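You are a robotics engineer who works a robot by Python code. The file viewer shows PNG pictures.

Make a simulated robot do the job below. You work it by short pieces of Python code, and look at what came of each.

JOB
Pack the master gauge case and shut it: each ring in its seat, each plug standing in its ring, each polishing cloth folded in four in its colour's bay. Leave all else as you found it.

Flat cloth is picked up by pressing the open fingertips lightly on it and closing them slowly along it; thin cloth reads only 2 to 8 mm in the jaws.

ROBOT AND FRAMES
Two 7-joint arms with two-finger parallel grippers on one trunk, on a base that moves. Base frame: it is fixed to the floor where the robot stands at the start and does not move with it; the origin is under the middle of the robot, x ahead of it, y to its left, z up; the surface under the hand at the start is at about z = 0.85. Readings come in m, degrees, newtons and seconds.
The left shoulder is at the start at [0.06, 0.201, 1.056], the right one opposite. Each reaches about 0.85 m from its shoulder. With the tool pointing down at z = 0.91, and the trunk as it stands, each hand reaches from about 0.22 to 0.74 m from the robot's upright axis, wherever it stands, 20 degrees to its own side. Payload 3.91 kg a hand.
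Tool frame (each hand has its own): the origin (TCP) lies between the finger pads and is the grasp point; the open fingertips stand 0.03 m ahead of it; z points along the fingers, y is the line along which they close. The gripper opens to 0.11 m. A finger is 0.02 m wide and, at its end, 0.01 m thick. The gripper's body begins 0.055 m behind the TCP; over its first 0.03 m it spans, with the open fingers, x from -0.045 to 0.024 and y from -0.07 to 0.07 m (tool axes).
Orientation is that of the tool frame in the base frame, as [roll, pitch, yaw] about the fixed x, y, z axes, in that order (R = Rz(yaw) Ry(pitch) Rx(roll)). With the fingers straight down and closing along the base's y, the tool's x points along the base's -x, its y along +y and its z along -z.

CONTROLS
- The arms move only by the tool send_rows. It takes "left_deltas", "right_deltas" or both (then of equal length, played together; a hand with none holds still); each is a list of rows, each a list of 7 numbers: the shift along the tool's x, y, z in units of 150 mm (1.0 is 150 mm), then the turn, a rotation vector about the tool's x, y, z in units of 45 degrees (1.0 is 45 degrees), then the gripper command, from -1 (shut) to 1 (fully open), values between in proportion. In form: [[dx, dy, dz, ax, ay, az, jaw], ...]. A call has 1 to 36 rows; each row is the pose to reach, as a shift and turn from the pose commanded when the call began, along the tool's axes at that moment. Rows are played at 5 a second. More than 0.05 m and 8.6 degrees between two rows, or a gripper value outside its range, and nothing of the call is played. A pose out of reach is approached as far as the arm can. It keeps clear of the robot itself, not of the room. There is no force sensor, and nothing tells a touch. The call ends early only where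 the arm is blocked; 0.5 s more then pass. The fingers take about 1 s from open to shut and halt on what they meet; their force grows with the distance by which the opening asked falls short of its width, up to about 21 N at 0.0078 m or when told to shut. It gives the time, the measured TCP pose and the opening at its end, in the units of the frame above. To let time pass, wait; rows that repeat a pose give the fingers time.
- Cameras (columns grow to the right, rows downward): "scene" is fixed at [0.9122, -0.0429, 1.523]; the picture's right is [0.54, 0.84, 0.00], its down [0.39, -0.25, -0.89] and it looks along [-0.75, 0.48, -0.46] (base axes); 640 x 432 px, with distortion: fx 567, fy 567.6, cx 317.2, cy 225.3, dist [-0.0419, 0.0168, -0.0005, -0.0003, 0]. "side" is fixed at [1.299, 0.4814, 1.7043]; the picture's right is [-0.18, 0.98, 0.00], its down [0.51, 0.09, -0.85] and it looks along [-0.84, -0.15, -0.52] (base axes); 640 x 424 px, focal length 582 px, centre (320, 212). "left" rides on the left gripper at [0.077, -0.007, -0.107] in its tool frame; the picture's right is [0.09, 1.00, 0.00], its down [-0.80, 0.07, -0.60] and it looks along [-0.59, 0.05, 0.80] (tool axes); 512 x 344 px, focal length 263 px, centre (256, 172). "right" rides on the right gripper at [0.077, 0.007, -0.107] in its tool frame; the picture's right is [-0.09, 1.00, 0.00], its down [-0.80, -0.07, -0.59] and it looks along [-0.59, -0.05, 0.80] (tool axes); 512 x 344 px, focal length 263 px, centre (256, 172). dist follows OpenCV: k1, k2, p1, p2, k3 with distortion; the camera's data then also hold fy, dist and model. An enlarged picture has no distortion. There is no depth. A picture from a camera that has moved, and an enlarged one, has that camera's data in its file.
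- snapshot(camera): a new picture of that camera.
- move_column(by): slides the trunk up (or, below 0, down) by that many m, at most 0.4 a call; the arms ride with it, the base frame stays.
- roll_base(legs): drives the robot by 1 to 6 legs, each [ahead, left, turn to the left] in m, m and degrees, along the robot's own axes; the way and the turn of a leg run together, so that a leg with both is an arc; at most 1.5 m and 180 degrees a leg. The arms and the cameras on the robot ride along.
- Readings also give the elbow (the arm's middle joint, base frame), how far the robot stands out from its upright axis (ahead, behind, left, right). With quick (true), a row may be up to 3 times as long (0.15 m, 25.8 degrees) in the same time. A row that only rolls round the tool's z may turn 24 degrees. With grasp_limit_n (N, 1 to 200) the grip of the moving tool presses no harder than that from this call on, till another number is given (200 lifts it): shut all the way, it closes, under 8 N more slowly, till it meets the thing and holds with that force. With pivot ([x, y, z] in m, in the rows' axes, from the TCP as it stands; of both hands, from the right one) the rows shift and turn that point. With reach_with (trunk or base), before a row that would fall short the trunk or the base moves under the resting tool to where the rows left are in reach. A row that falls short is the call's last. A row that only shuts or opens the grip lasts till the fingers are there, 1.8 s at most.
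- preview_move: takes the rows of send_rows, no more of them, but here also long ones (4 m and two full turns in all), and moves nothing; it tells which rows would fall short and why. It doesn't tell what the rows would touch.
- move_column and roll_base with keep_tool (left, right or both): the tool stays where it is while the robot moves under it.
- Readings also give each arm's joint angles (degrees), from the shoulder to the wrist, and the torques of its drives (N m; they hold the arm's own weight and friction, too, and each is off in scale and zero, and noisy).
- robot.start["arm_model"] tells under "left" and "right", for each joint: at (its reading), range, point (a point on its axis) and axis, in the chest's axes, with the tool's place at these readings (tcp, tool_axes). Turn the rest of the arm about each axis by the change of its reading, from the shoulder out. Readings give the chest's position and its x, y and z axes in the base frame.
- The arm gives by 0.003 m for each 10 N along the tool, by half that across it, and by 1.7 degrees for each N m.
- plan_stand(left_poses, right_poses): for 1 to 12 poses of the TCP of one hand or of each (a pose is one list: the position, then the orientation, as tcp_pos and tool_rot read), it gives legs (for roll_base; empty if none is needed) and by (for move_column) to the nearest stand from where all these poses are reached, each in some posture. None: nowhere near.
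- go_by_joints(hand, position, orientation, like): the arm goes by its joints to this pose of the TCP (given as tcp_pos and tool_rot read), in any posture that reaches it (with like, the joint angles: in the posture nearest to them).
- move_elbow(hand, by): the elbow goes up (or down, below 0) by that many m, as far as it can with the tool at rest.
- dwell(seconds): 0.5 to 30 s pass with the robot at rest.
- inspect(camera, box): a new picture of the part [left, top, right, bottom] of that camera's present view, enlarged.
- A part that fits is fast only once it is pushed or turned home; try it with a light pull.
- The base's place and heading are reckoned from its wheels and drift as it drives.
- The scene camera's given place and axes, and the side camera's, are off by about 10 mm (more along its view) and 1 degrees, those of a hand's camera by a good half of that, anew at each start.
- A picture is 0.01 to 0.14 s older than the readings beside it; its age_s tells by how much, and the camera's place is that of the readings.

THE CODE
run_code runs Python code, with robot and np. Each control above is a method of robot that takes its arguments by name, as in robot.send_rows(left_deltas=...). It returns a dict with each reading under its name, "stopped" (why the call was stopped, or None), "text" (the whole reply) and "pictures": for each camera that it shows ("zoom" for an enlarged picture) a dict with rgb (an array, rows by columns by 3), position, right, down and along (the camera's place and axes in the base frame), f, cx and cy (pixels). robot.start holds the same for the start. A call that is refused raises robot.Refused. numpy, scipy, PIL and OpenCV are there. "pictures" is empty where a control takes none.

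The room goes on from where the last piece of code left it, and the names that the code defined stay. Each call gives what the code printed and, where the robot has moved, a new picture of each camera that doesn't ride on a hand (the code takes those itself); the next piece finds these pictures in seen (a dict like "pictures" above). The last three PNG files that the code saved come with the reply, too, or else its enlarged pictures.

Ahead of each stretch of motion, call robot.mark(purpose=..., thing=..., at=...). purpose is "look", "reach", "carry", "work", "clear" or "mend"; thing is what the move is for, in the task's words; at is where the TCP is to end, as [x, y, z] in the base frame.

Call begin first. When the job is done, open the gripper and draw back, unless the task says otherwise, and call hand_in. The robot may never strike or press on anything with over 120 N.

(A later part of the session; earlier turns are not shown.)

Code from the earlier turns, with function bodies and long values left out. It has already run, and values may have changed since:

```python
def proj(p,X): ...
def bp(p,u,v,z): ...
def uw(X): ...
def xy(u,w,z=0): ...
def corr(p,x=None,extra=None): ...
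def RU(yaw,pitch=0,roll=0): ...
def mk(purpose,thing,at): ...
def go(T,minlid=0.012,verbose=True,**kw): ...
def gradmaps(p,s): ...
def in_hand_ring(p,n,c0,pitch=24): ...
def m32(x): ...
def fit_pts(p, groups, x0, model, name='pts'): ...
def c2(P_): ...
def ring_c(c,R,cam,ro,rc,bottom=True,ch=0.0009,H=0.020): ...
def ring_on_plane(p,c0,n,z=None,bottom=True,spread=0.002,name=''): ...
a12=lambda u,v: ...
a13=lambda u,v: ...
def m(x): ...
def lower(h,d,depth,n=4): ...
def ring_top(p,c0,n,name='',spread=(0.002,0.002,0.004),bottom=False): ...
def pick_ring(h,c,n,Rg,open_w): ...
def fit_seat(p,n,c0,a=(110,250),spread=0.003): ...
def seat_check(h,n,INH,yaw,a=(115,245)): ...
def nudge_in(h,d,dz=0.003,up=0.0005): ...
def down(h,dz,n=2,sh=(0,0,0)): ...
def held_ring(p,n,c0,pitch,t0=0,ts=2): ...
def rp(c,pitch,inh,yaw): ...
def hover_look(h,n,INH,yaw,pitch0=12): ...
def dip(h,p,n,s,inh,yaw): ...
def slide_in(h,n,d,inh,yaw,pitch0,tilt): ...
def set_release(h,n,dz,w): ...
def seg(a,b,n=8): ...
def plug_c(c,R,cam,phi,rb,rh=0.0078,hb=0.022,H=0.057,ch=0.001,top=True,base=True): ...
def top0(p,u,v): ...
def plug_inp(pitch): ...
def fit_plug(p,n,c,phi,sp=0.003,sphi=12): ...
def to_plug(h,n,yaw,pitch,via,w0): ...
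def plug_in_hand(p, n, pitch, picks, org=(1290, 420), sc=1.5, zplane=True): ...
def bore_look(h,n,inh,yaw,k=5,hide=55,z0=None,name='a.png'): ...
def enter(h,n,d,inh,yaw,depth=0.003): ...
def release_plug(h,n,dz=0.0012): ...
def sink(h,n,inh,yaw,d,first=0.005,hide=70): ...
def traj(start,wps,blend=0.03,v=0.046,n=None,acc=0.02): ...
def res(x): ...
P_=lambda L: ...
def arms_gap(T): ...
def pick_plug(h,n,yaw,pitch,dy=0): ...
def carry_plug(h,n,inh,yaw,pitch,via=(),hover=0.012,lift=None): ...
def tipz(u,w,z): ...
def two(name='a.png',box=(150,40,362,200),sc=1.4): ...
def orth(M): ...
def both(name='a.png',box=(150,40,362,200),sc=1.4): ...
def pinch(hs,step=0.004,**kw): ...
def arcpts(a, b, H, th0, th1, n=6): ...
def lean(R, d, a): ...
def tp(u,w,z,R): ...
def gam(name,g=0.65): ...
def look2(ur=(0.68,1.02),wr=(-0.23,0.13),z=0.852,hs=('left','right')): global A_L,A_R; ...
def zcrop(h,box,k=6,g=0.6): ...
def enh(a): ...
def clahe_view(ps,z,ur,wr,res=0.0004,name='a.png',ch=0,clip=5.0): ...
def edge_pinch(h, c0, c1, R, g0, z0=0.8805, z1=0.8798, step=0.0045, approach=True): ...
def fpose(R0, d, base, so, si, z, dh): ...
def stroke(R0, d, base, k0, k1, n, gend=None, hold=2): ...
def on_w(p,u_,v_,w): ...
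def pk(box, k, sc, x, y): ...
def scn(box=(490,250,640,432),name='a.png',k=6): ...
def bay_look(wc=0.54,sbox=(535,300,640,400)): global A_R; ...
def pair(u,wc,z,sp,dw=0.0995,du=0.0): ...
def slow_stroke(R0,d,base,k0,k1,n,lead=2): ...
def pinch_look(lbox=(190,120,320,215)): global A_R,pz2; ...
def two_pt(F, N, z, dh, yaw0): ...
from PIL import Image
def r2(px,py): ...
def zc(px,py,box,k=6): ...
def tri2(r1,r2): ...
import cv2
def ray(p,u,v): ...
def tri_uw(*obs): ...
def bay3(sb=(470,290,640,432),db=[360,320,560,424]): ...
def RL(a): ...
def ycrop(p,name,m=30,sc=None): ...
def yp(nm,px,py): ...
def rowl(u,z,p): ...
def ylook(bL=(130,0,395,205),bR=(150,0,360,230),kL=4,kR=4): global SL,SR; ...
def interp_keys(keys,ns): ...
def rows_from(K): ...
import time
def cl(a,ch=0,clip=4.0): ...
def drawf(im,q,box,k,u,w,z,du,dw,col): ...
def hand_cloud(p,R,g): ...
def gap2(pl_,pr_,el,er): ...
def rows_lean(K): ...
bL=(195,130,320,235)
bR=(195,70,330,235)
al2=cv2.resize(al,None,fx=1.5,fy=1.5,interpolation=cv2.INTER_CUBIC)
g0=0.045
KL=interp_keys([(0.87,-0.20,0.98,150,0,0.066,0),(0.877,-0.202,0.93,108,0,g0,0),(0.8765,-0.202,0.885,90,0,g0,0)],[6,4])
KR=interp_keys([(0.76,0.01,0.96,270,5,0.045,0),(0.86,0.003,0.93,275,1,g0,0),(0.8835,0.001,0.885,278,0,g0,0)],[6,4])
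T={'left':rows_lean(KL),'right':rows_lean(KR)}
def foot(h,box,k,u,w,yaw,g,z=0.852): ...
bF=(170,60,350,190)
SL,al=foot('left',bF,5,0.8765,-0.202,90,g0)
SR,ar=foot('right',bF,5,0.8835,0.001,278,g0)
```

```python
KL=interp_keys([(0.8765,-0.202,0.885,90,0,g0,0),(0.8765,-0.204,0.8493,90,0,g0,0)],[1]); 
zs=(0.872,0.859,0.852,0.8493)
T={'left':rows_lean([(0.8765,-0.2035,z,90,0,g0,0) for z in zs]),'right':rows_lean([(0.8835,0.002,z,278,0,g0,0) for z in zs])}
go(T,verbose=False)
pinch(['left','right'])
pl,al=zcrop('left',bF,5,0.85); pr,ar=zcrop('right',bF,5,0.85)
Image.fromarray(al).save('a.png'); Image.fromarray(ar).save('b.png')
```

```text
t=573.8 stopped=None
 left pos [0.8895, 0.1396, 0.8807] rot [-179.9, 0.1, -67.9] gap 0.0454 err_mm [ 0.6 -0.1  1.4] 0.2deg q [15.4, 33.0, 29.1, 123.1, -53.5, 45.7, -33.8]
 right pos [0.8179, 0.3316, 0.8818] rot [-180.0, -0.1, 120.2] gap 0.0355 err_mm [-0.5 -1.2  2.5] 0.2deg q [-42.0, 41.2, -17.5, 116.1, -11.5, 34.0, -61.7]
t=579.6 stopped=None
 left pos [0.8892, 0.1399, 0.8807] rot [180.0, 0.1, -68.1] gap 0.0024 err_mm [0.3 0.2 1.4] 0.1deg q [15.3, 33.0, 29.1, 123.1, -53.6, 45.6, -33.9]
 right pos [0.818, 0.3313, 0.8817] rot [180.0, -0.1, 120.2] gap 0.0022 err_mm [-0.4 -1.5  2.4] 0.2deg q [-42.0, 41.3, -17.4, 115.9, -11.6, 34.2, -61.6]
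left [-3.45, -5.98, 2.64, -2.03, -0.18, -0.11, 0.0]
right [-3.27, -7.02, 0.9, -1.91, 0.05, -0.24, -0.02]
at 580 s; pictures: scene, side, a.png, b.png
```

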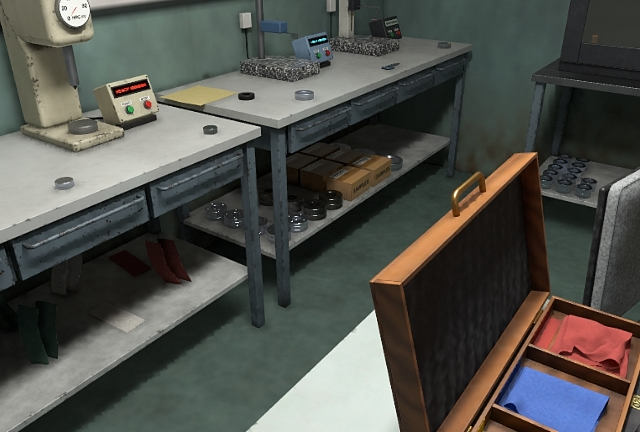

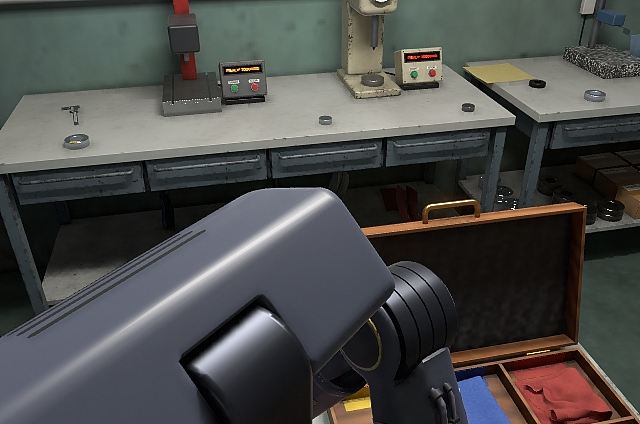

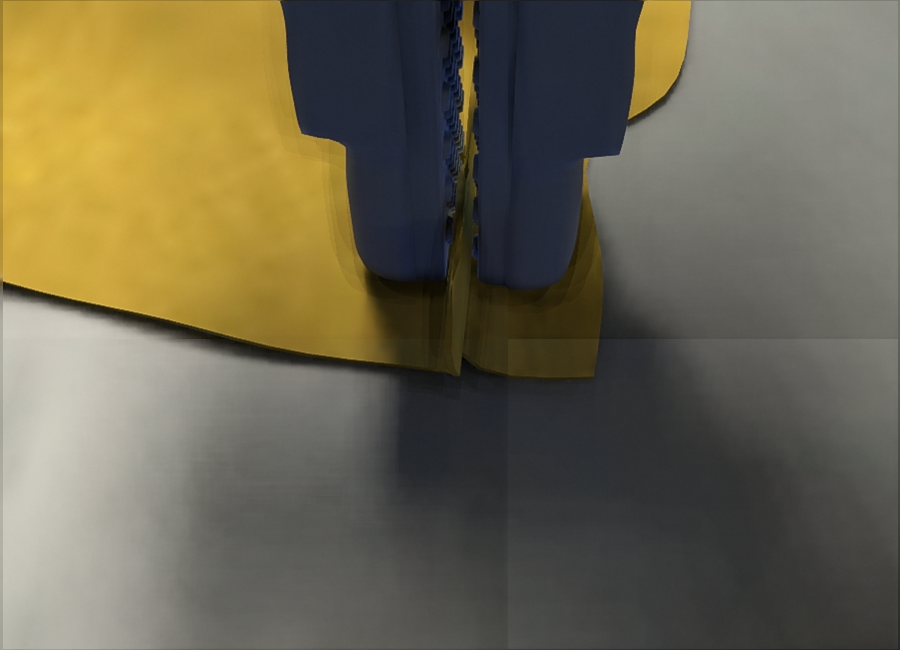

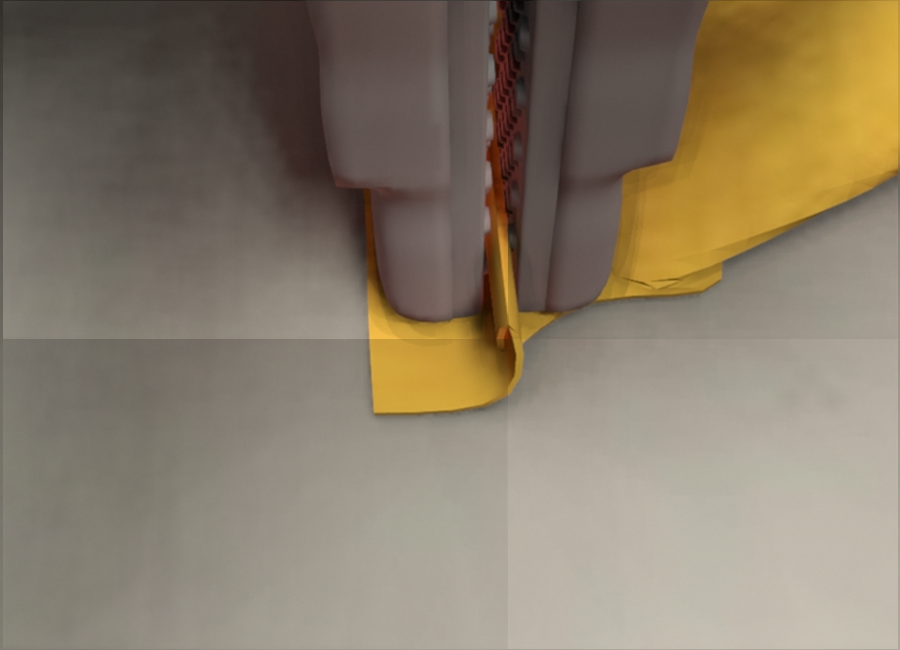

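```python
KL=interp_keys([(0.8765,-0.2035,0.8493,90,0,0,0),(0.88,-0.2035,0.90,90,0,0,0),(0.89,-0.2045,1.0,90,0,0,0),(0.90,-0.205,1.085,90,0,0,0)],[3,3,4])
KR=interp_keys([(0.8835,0.002,0.8493,278,0,0,0),(0.885,0.002,0.90,275,0,0,0),(0.892,0.003,1.0,271,0,0,0),(0.90,0.0035,1.085,270,0,0,0)],[3,3,4])
T={'left':rows_lean(KL),'right':rows_lean(KR)}
mk('carry','yellow polishing cloth',T['left'][-1][0])
go(T,verbose=False); time.sleep(1.2)
bH=(170,0,340,200)
pl,al=zcrop('left',bH,4,0.85); pr,ar=zcrop('right',bH,4,0.85)
Image.fromarray(np.hstack([al,ar])).save('a.png')
SL=robot.snapshot(camera='left')['pictures']['left']; SL['cam']='left'
SR=robot.snapshot(camera='right')['pictures']['right']; SR['cam']='right'
```

```text
t=582.6 stopped=None
 left pos [0.9119, 0.1471, 1.1148] rot [-179.9, 0.2, -68.0] gap 0.0023 err_mm [ 0.6  0.  -0.2] 0.2deg q [17.6, 3.5, 43.4, 106.5, -20.5, 80.6, -57.7]
 right pos [0.8346, 0.3408, 1.1144] rot [179.7, 0.0, 112.2] gap 0.0022 err_mm [ 1.4  0.4 -0.6] 0.4deg q [-54.9, 16.2, -18.6, 99.4, -11.1, 77.7, -51.5]
at 584 s; pictures: scene, side, a.png
```

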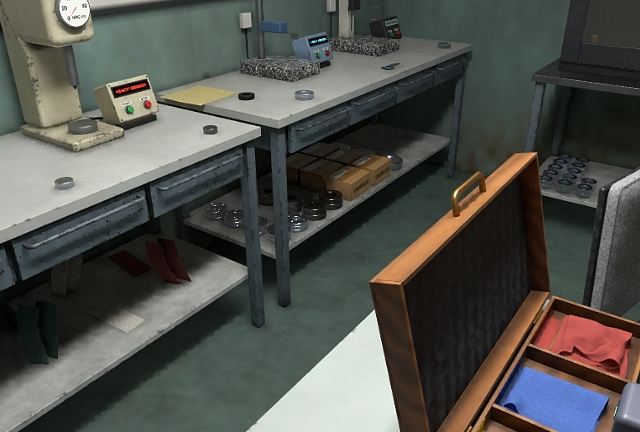

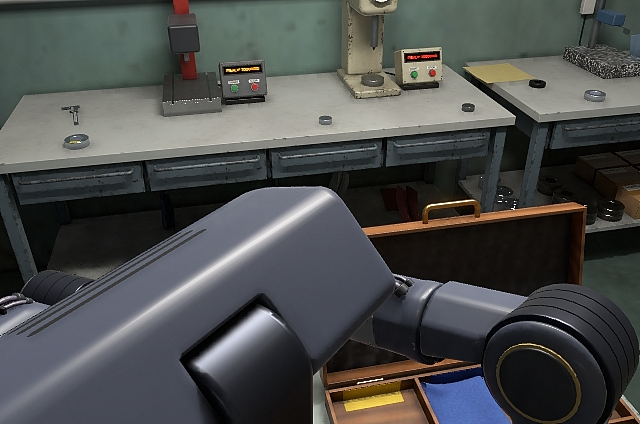

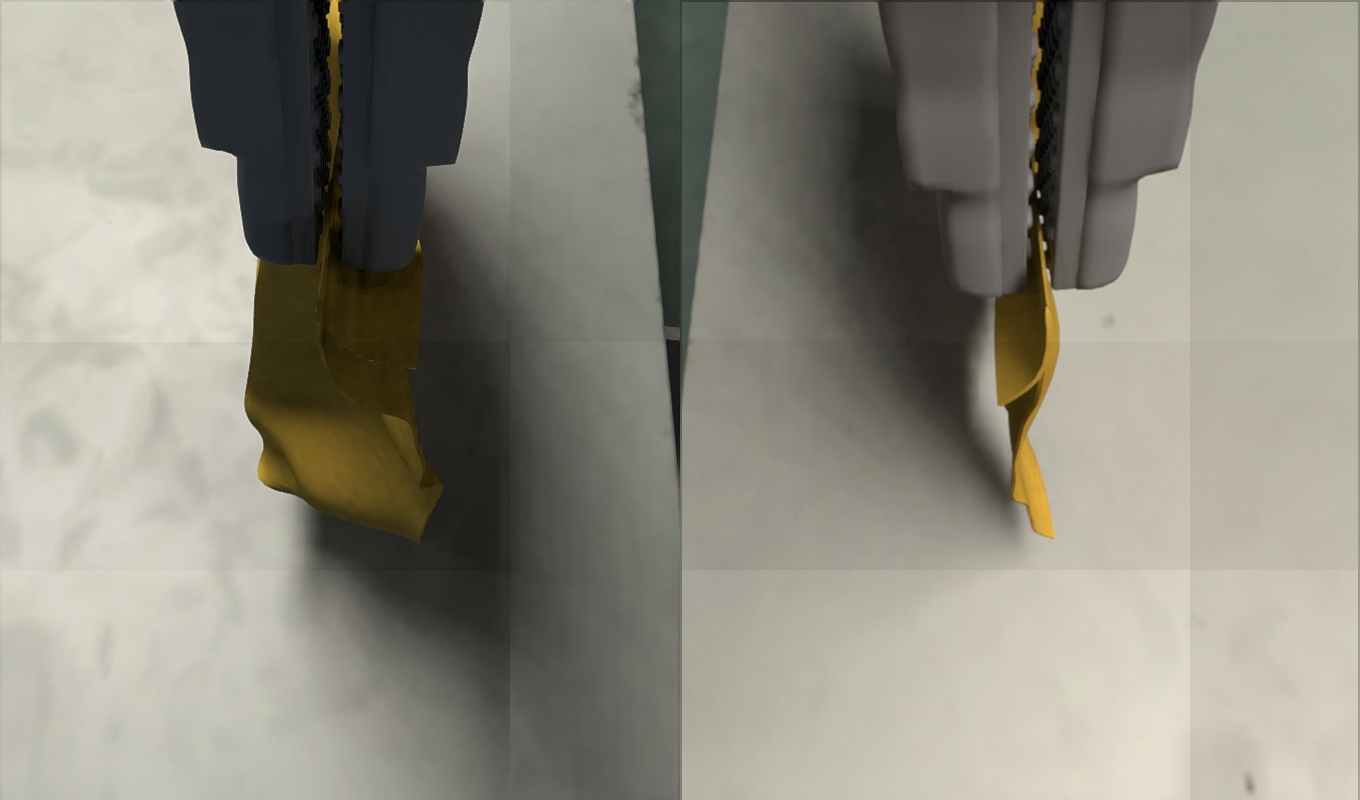

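```python
bD=(220,55,290,125)
pl,al=zcrop('left',bD,6,0.5)
al2=cv2.resize(al,None,fx=2.2,fy=2.2,interpolation=cv2.INTER_CUBIC)
Image.fromarray(np.hstack([al2,np.dstack([cl(al2,0,3.0)]*3)])).save('a.png')
q=corr(SL)
for p in ((420,542),(443,488),(385,415),(260,475),(246,405)):
    print(p,[np.round(uw(bp(q,*zc(*p,bH,4),z)),3).tolist() for z in (0.89,0.92,0.95,0.98)])
print([np.round(uw(bp(corr(SR),*zc(1053-680,538,bH,4),z)),3).tolist() for z in (0.88,0.89,0.92)])
```

```text
(420, 542) [[0.924, -0.199, 0.89], [0.922, -0.207, 0.92], [0.921, -0.215, 0.95], [0.919, -0.223, 0.98]]
(443, 488) [[0.93, -0.183, 0.89], [0.928, -0.192, 0.92], [0.926, -0.202, 0.95], [0.924, -0.211, 0.98]]
(385, 415) [[0.911, -0.161, 0.89], [0.911, -0.172, 0.92], [0.91, -0.184, 0.95], [0.91, -0.195, 0.98]]
(260, 475) [[0.874, -0.184, 0.89], [0.876, -0.193, 0.92], [0.88, -0.202, 0.95], [0.882, -0.212, 0.98]]
(246, 405) [[0.866, -0.162, 0.89], [0.87, -0.173, 0.92], [0.873, -0.184, 0.95], [0.877, -0.196, 0.98]]
[[0.893, -0.006, 0.88], [0.893, -0.004, 0.89], [0.895, 0.004, 0.92]]
at 584 s; pictures: a.png
```

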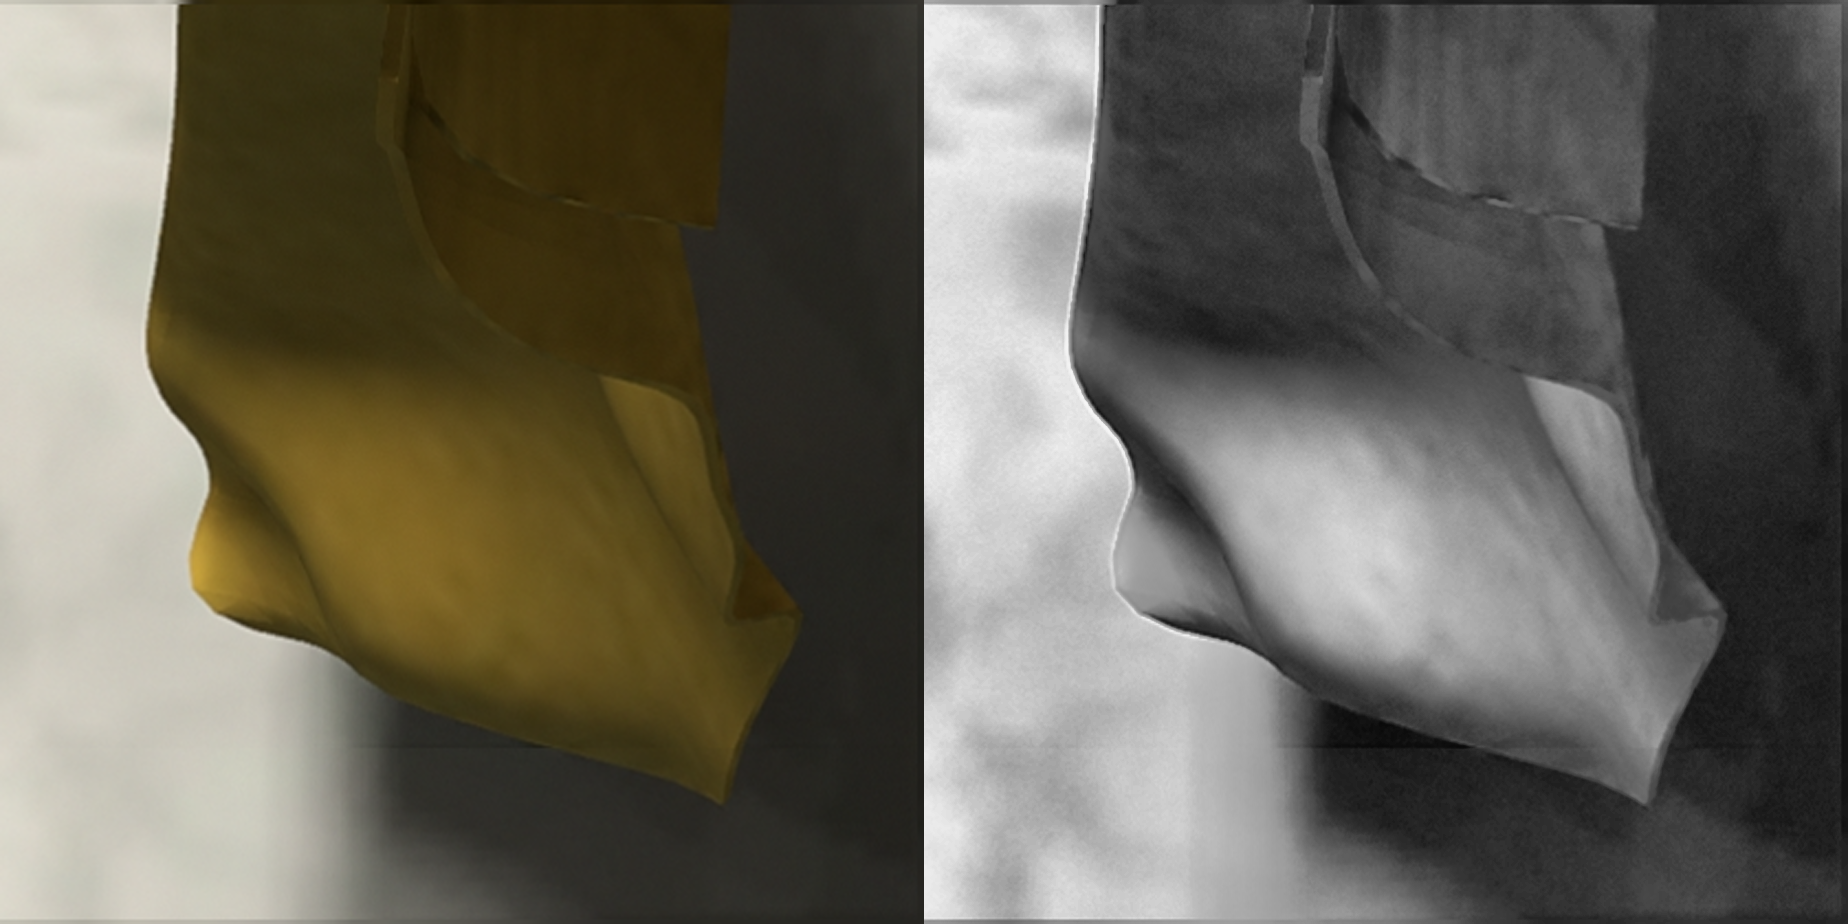

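```python
path=[(0.90,1.085),(0.93,1.052),(0.87,1.015),(0.78,0.962),(0.695,0.918)]
ns=[3,4,4,5]
KL=interp_keys([(u,-0.205+dw,z,90,0,0,0) for (u,z),dw in zip(path,(0,0,0.002,0.004,0.005))],ns)
KR=interp_keys([(u,0.0035+dw,z,270,0,0,0) for (u,z),dw in zip(path,(0,0,0.002,0.004,0.005))],ns)
T={'left':rows_lean(KL),'right':rows_lean(KR)}
mk('work','yellow polishing cloth',T['left'][-1][0])
go(T)
look2(ur=(0.64,0.96),wr=(-0.30,0.10))
```

```text
left end q [ 11.  47.  32.  79. -46.  71. -55.] margins [110.  71. 104.  36. 118.  37. 114.] lid 0.272 elbow [ 0.94 -0.37  1.26] maxstep 5
right end q [-30.  53. -18.  71.  -5.  63. -71.] margins [ 72.  65. 127.  43. 152.  40. 101.] lid 0.033 elbow [0.96 0.1  1.29] maxstep 4
16 rows: every row is in reach
t=588.0 stopped=None
 left pos [0.7191, 0.0742, 0.9494] rot [-179.9, 0.1, -68.0] gap 0.0023 err_mm [-0.2 -0.7  1.4] 0.1deg q [11.3, 46.5, 32.1, 80.1, -45.2, 70.7, -55.3]
 right pos [0.6402, 0.2676, 0.9462] rot [179.8, 0.0, 112.1] gap 0.0022 err_mm [-1.  -0.6 -1.8] 0.2deg q [-30.0, 52.8, -17.6, 71.9, -5.7, 63.3, -70.3]
at 588 s; pictures: scene, side, b.png, c.png, a.png
```

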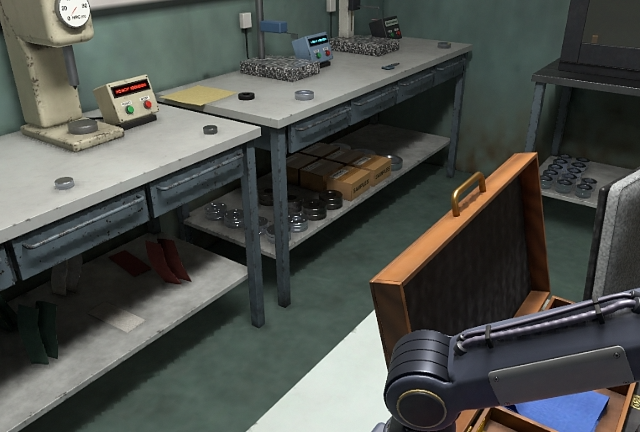

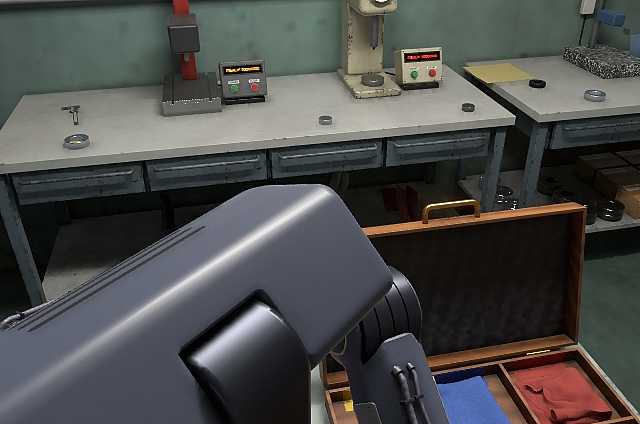

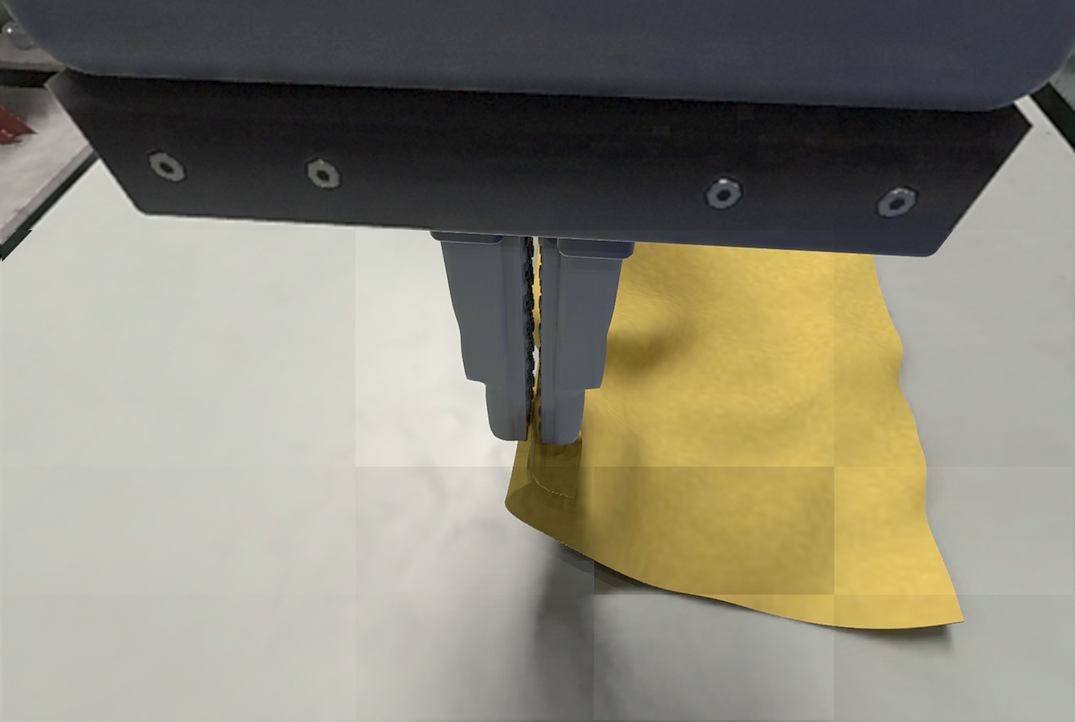

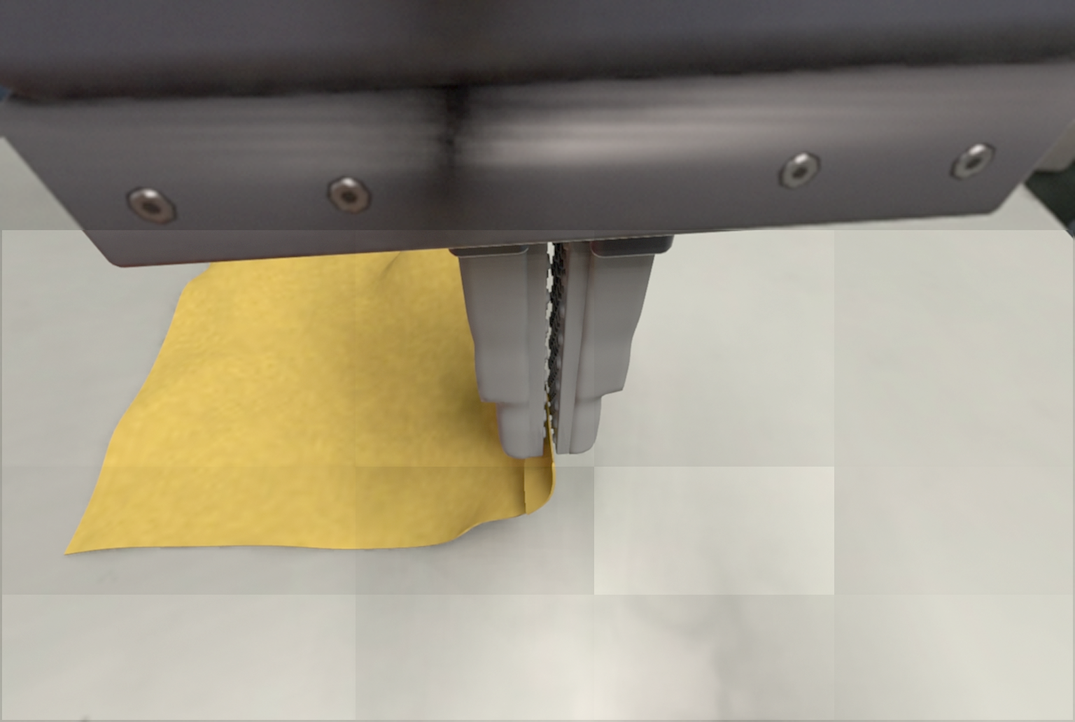

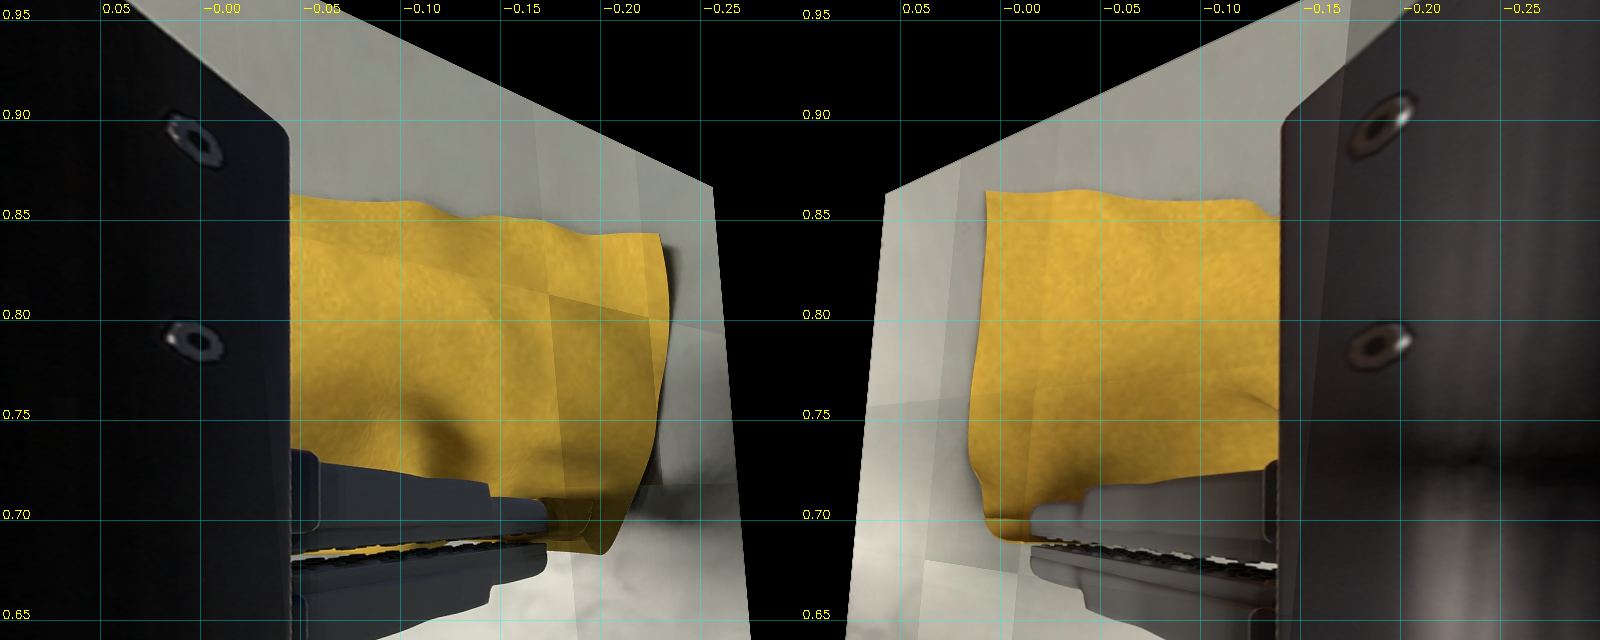

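```python
ns=[3,3,4]
KR=interp_keys([(0.695,0.0085,0.918,270,0,0,0),(0.745,0.002,0.912,269,0,0,0),(0.793,-0.004,0.89,268,0,0,0),(0.826,-0.008,0.8518,267,0,0,0)],ns)
KL=interp_keys([(0.695,-0.20,0.918,90,0,0,0),(0.727,-0.205,0.908,89,0,0,0),(0.764,-0.2105,0.886,87,0,0,0),(0.79,-0.2135,0.8518,85,0,0,0)],ns)
print(np.round(np.linalg.norm(KR[:,:3]-KL[:,:3],axis=1),4))
T={'left':rows_lean(KL),'right':rows_lean(KR)}
mk('work','yellow polishing cloth',T['left'][-1][0])
go(T,verbose=False)
bF=(120,40,400,215)
pl,al=zcrop('left',bF,3,0.85); pr,ar=zcrop('right',bF,3,0.85)
Image.fromarray(al).save('a.png'); Image.fromarray(ar).save('b.png')
```

```text
[0.208  0.2078 0.2078 0.2081 0.2084 0.2086 0.2086 0.2087 0.2087 0.2086]
t=590.5 stopped=None
 left pos [0.8118, 0.0984, 0.8815] rot [180.0, 0.5, -72.9] gap 0.0023 err_mm [-0.7  0.4 -0.3] 0.5deg q [17.9, 41.3, 30.7, 105.2, -51.5, 53.7, -49.6]
 right pos [0.7694, 0.3013, 0.8817] rot [179.9, -0.1, 109.3] gap 0.0022 err_mm [ 0.5 -0.7 -0.1] 0.3deg q [-40.6, 46.9, -20.0, 104.0, -5.8, 39.8, -58.4]
at 590 s; pictures: scene, side, a.png, b.png
```

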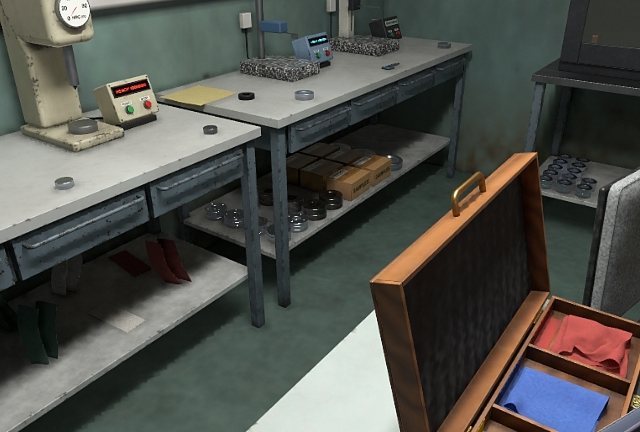

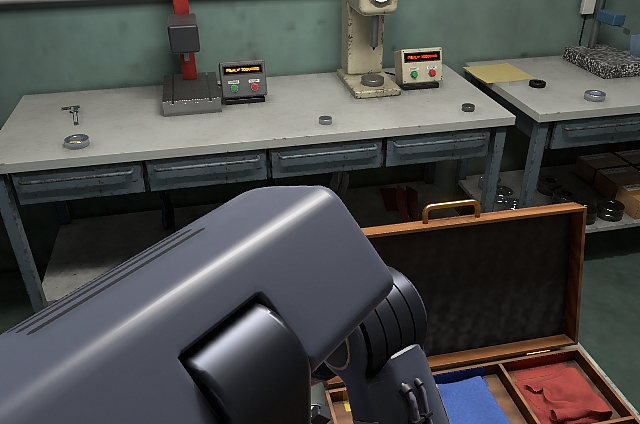

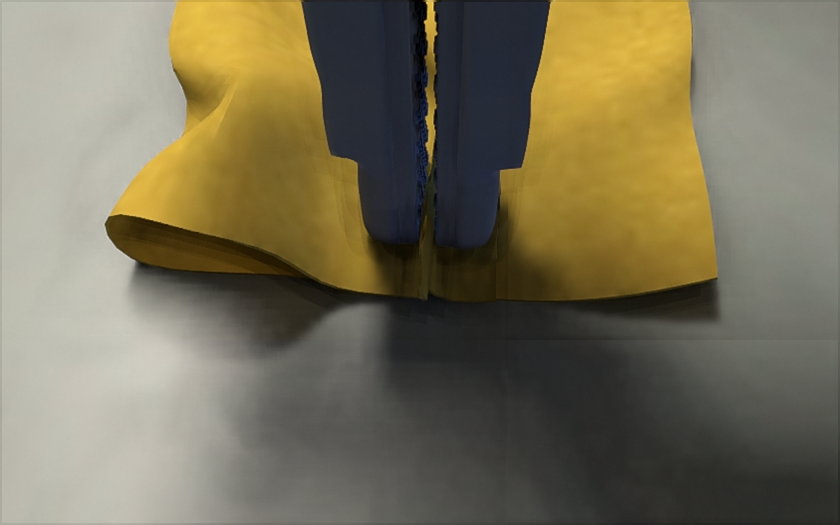

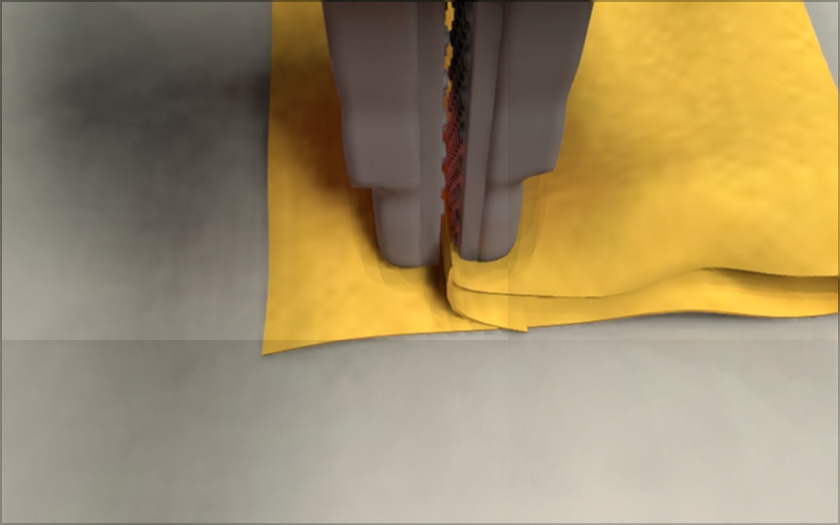

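```python
KR=[(0.829,-0.008,0.864,267,0,0,0),(0.837,-0.008,0.877,267,0,0,0),(0.8435,-0.008,0.879,267,0,0,0),(0.844,-0.008,0.8735,267,0,0,0),(0.837,-0.008,0.868,267,0,0,0),(0.830,-0.008,0.862,267,0,0,0),(0.825,-0.008,0.857,267,0,0,0)]
T={'right':rows_lean(KR)}
mk('mend','yellow polishing cloth',T['right'][-1][0])
go(T,verbose=False)
pr,ar=zcrop('right',(150,70,350,200),5,0.85)
Image.fromarray(ar).save('b.png')
```

```text
t=592.4 stopped=None
 right pos [0.769, 0.3018, 0.8866] rot [179.8, 0.0, 109.2] gap 0.0022 err_mm [ 1.1  0.2 -0.4] 0.3deg q [-41.0, 46.4, -20.7, 103.9, -5.1, 40.5, -59.1]
at 592 s; pictures: scene, side, b.png
```

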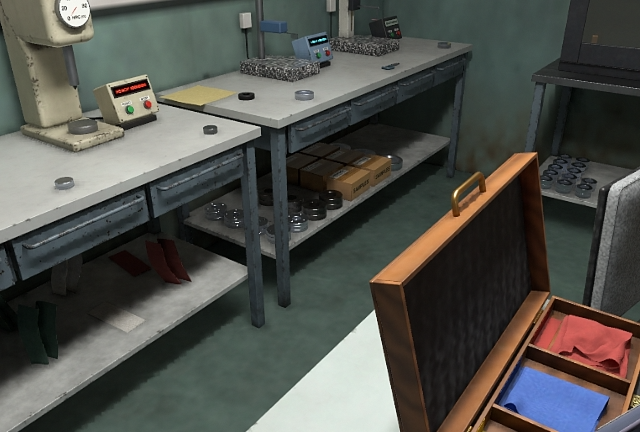

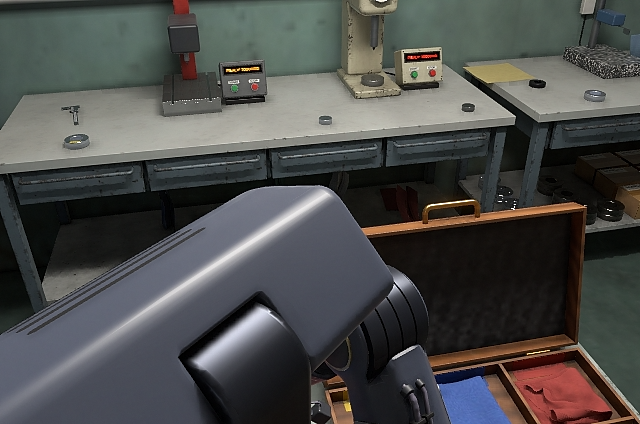

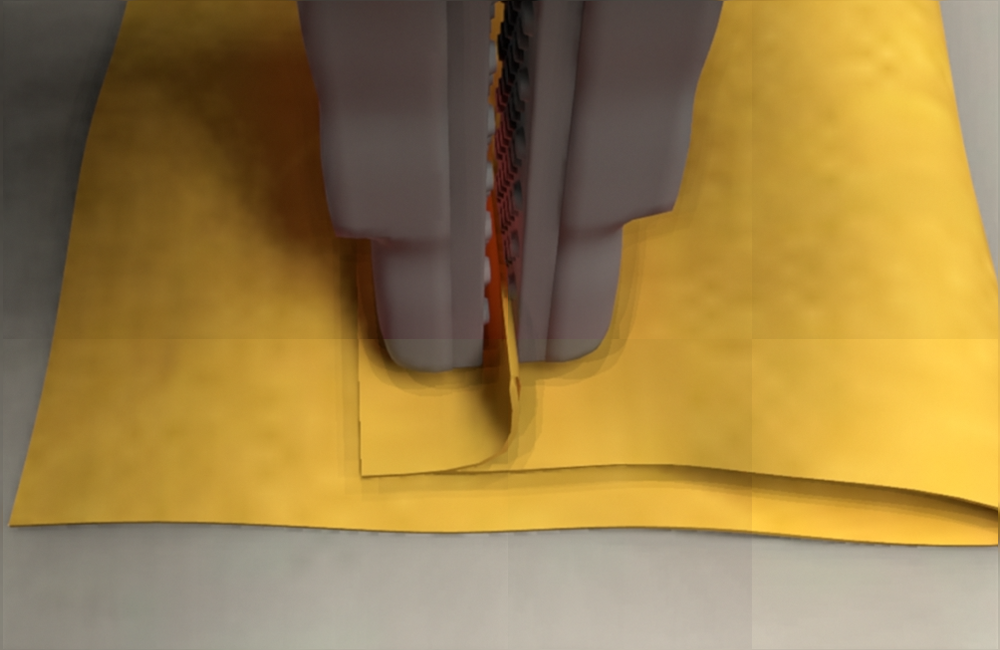

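```python
SL=robot.snapshot(camera='left')['pictures']['left']; SL['cam']='left'
SR=robot.snapshot(camera='right')['pictures']['right']; SR['cam']='right'
b=(150,70,350,200)
for p,z in (((10,525),0.8515),((362,476),0.854),((998,545),0.852)): print(np.round(uw(bp(corr(SR),*zc(*p,b,5),z)),4))
bF=(100,40,420,215)
pl,al=zcrop('left',bF,3,0.85); pr,ar=zcrop('right',bF,3,0.85)
Image.fromarray(al).save('a.png'); Image.fromarray(ar).save('b.png')
```

```text
[0.8783 0.0104 0.8515]
[0.8408 0.0113 0.854 ]
[0.7756 0.0273 0.852 ]
at 592 s; pictures: a.png, b.png
```

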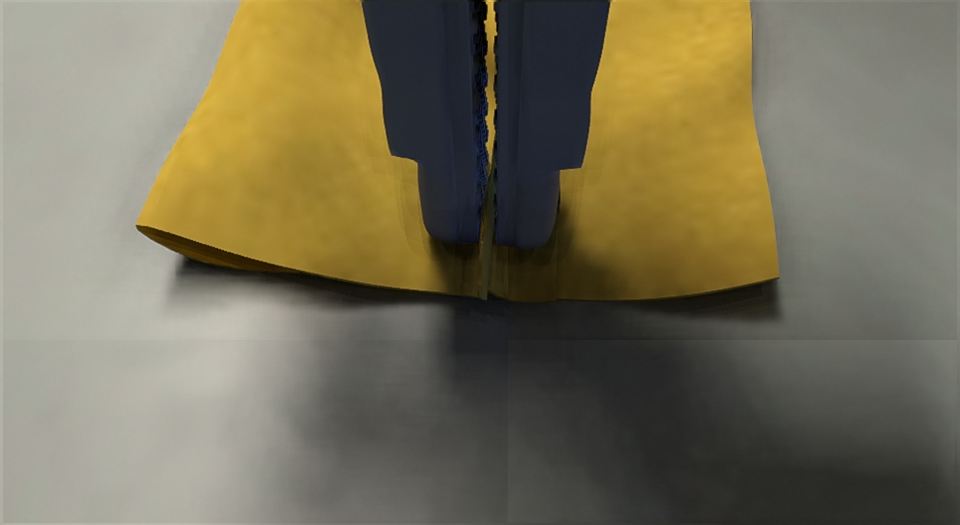

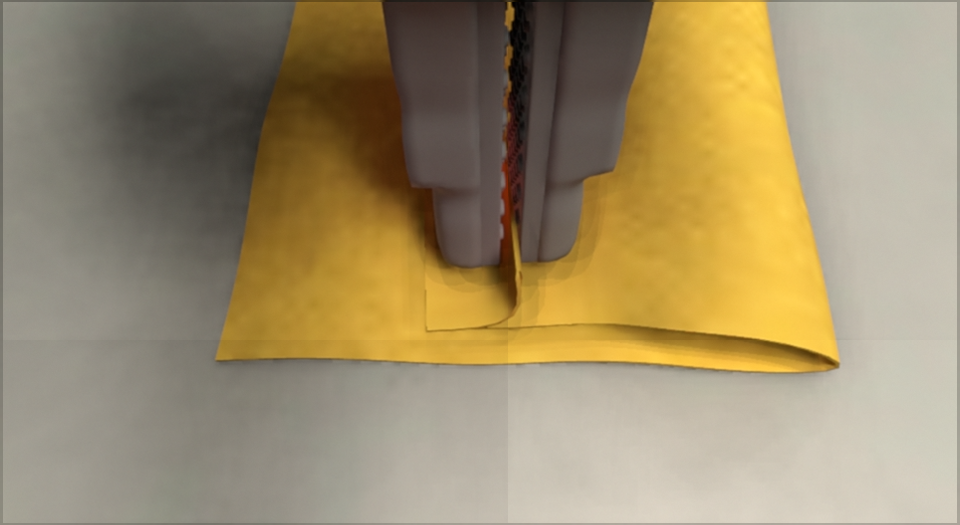

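```python
fr=(0,0.2,0.4,0.6,0.8,1,1,1); fh=(0,0.03,0.2,0.4,0.6,0.8,0.95,1)
KR=[(0.825+0.018*h_,-0.008-0.001*h_,0.8512,267,0,0.038*f,0) for f,h_ in zip(fr,fh)]
KL=[(0.79+0.022*h_,-0.2135-0.002*h_,0.8512,85,0,0.046*f,0) for f,h_ in zip(fr,fh)]
KR=[(0.825,-0.008,0.8535,267,0,0,0)]+KR; KL=[(0.79,-0.2135,0.8515,85,0,0,0)]+KL
KR+=[KR[-1]]+list(interp_keys([KR[-1],(0.843,-0.007,0.885,267,0,0.038,0),(0.815,0.03,0.95,270,8,0.07,0)],[2,3]))
KL+=[KL[-1]]+list(interp_keys([KL[-1],(0.812,-0.2155,0.885,85,0,0.046,0),(0.79,-0.21,0.95,88,8,0.07,0)],[2,3]))
T={'left':rows_lean(KL),'right':rows_lean(KR)}
mk('work','yellow polishing cloth',T['left'][8][0])
go(T,verbose=False)
look2(ur=(0.66,0.96),wr=(-0.30,0.10))
```

```text
t=600.8 stopped=None
 left pos [0.8119, 0.0972, 0.9787] rot [-179.7, 8.2, -70.1] gap 0.0696 err_mm [-0.7 -0.1 -1. ] 0.4deg q [24.3, 30.7, 40.5, 100.9, -35.3, 62.9, -59.5]
 right pos [0.7421, 0.338, 0.9804] rot [-180.0, 8.1, 111.8] gap 0.0702 err_mm [-0.8  1.   0.7] 0.2deg q [-33.6, 30.3, -17.8, 102.7, -3.0, 52.0, -71.6]
at 601 s; pictures: scene, side, b.png, c.png, a.png
```

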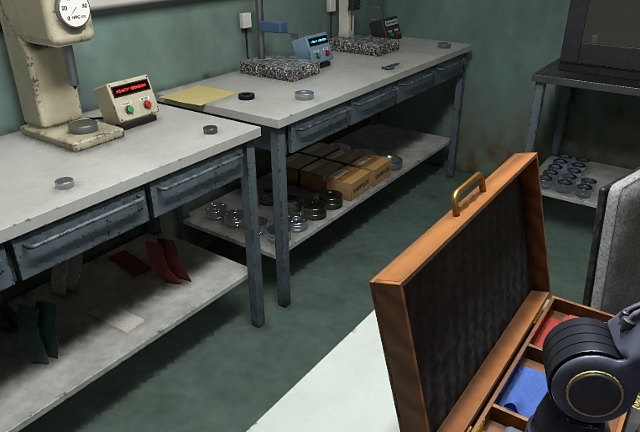

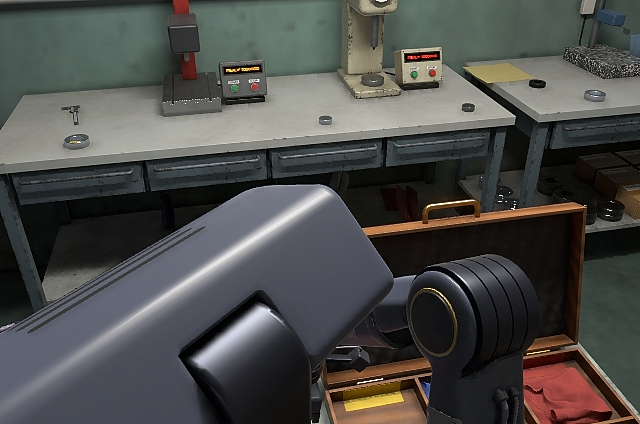

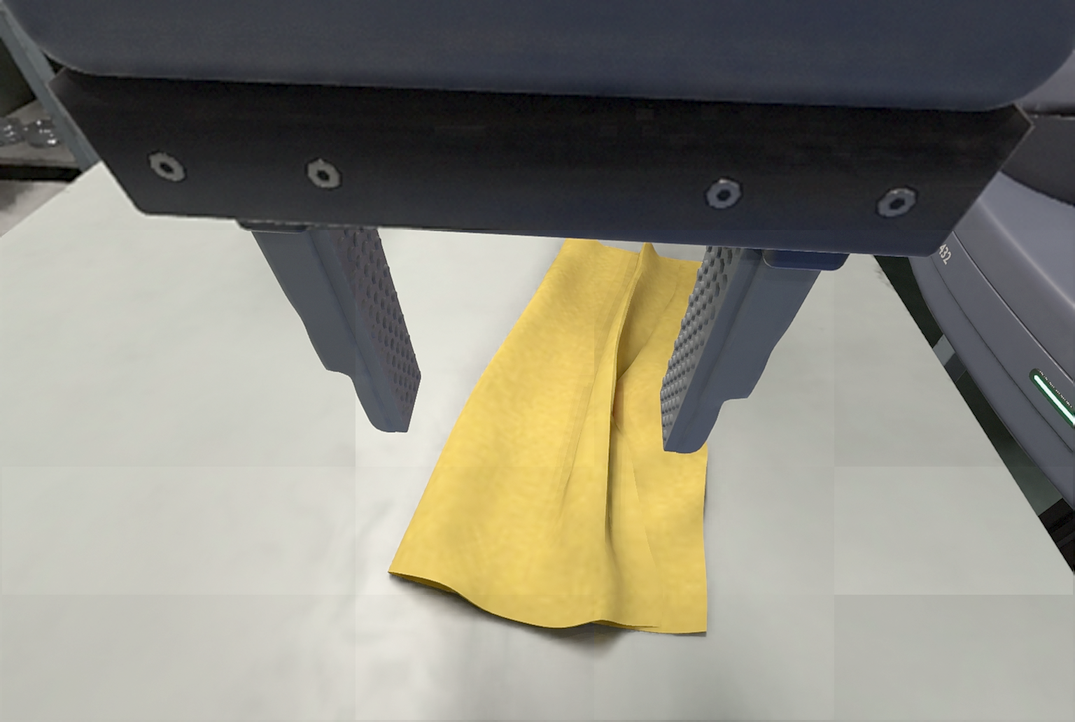

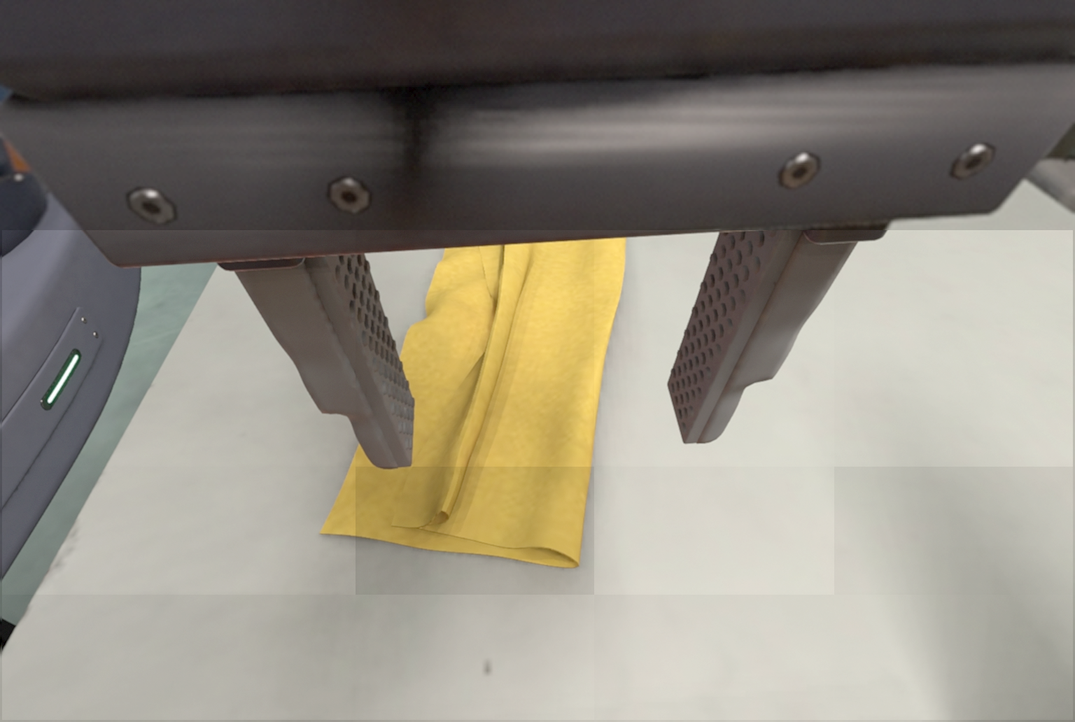

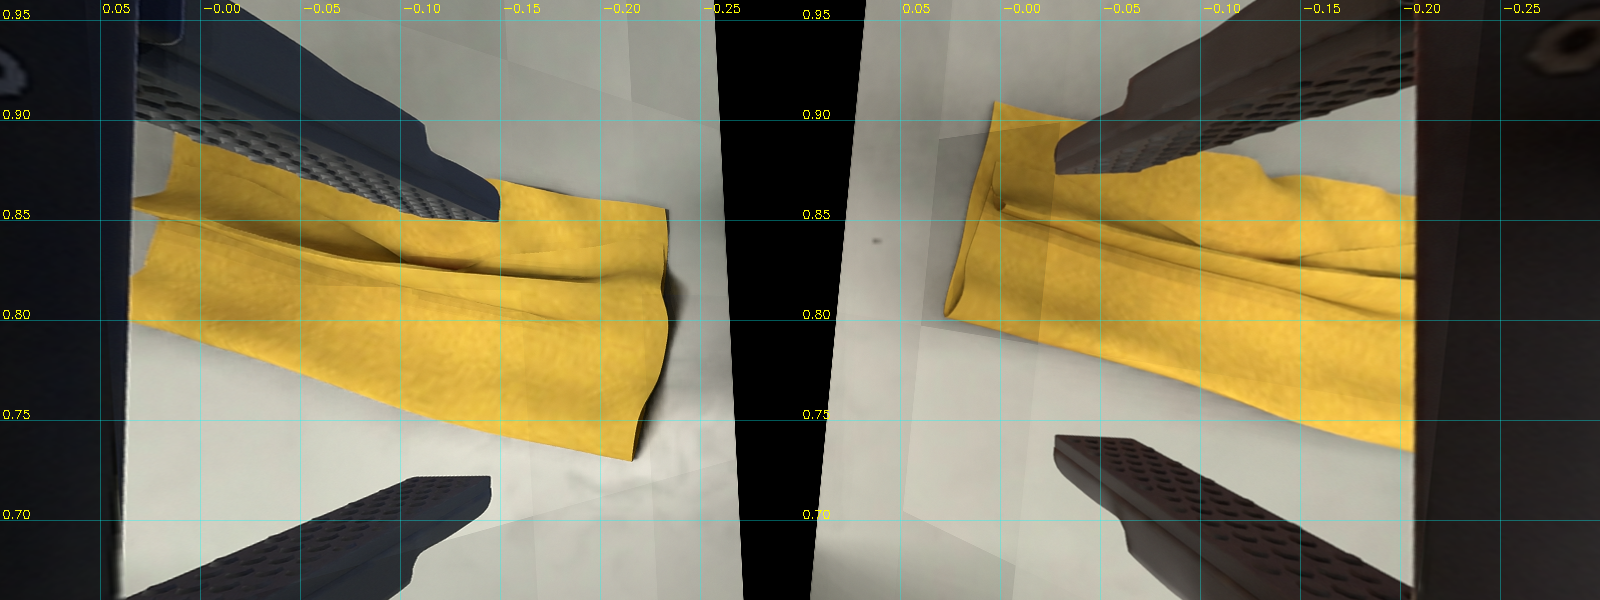

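```python
bL=(160,25,340,235); bR=(200,55,370,235)
pl,al=zcrop('left',bL,5,1.0); pr,ar=zcrop('right',bR,6,1.0)
Image.fromarray(cl(al,1,3.0)).save('a.png'); Image.fromarray(cl(ar,1,3.0)).save('b.png')
SL=robot.snapshot(camera='left')['pictures']['left']; SL['cam']='left'
SR=robot.snapshot(camera='right')['pictures']['right']; SR['cam']='right'
```

```text
at 601 s; pictures: a.png, b.png
```

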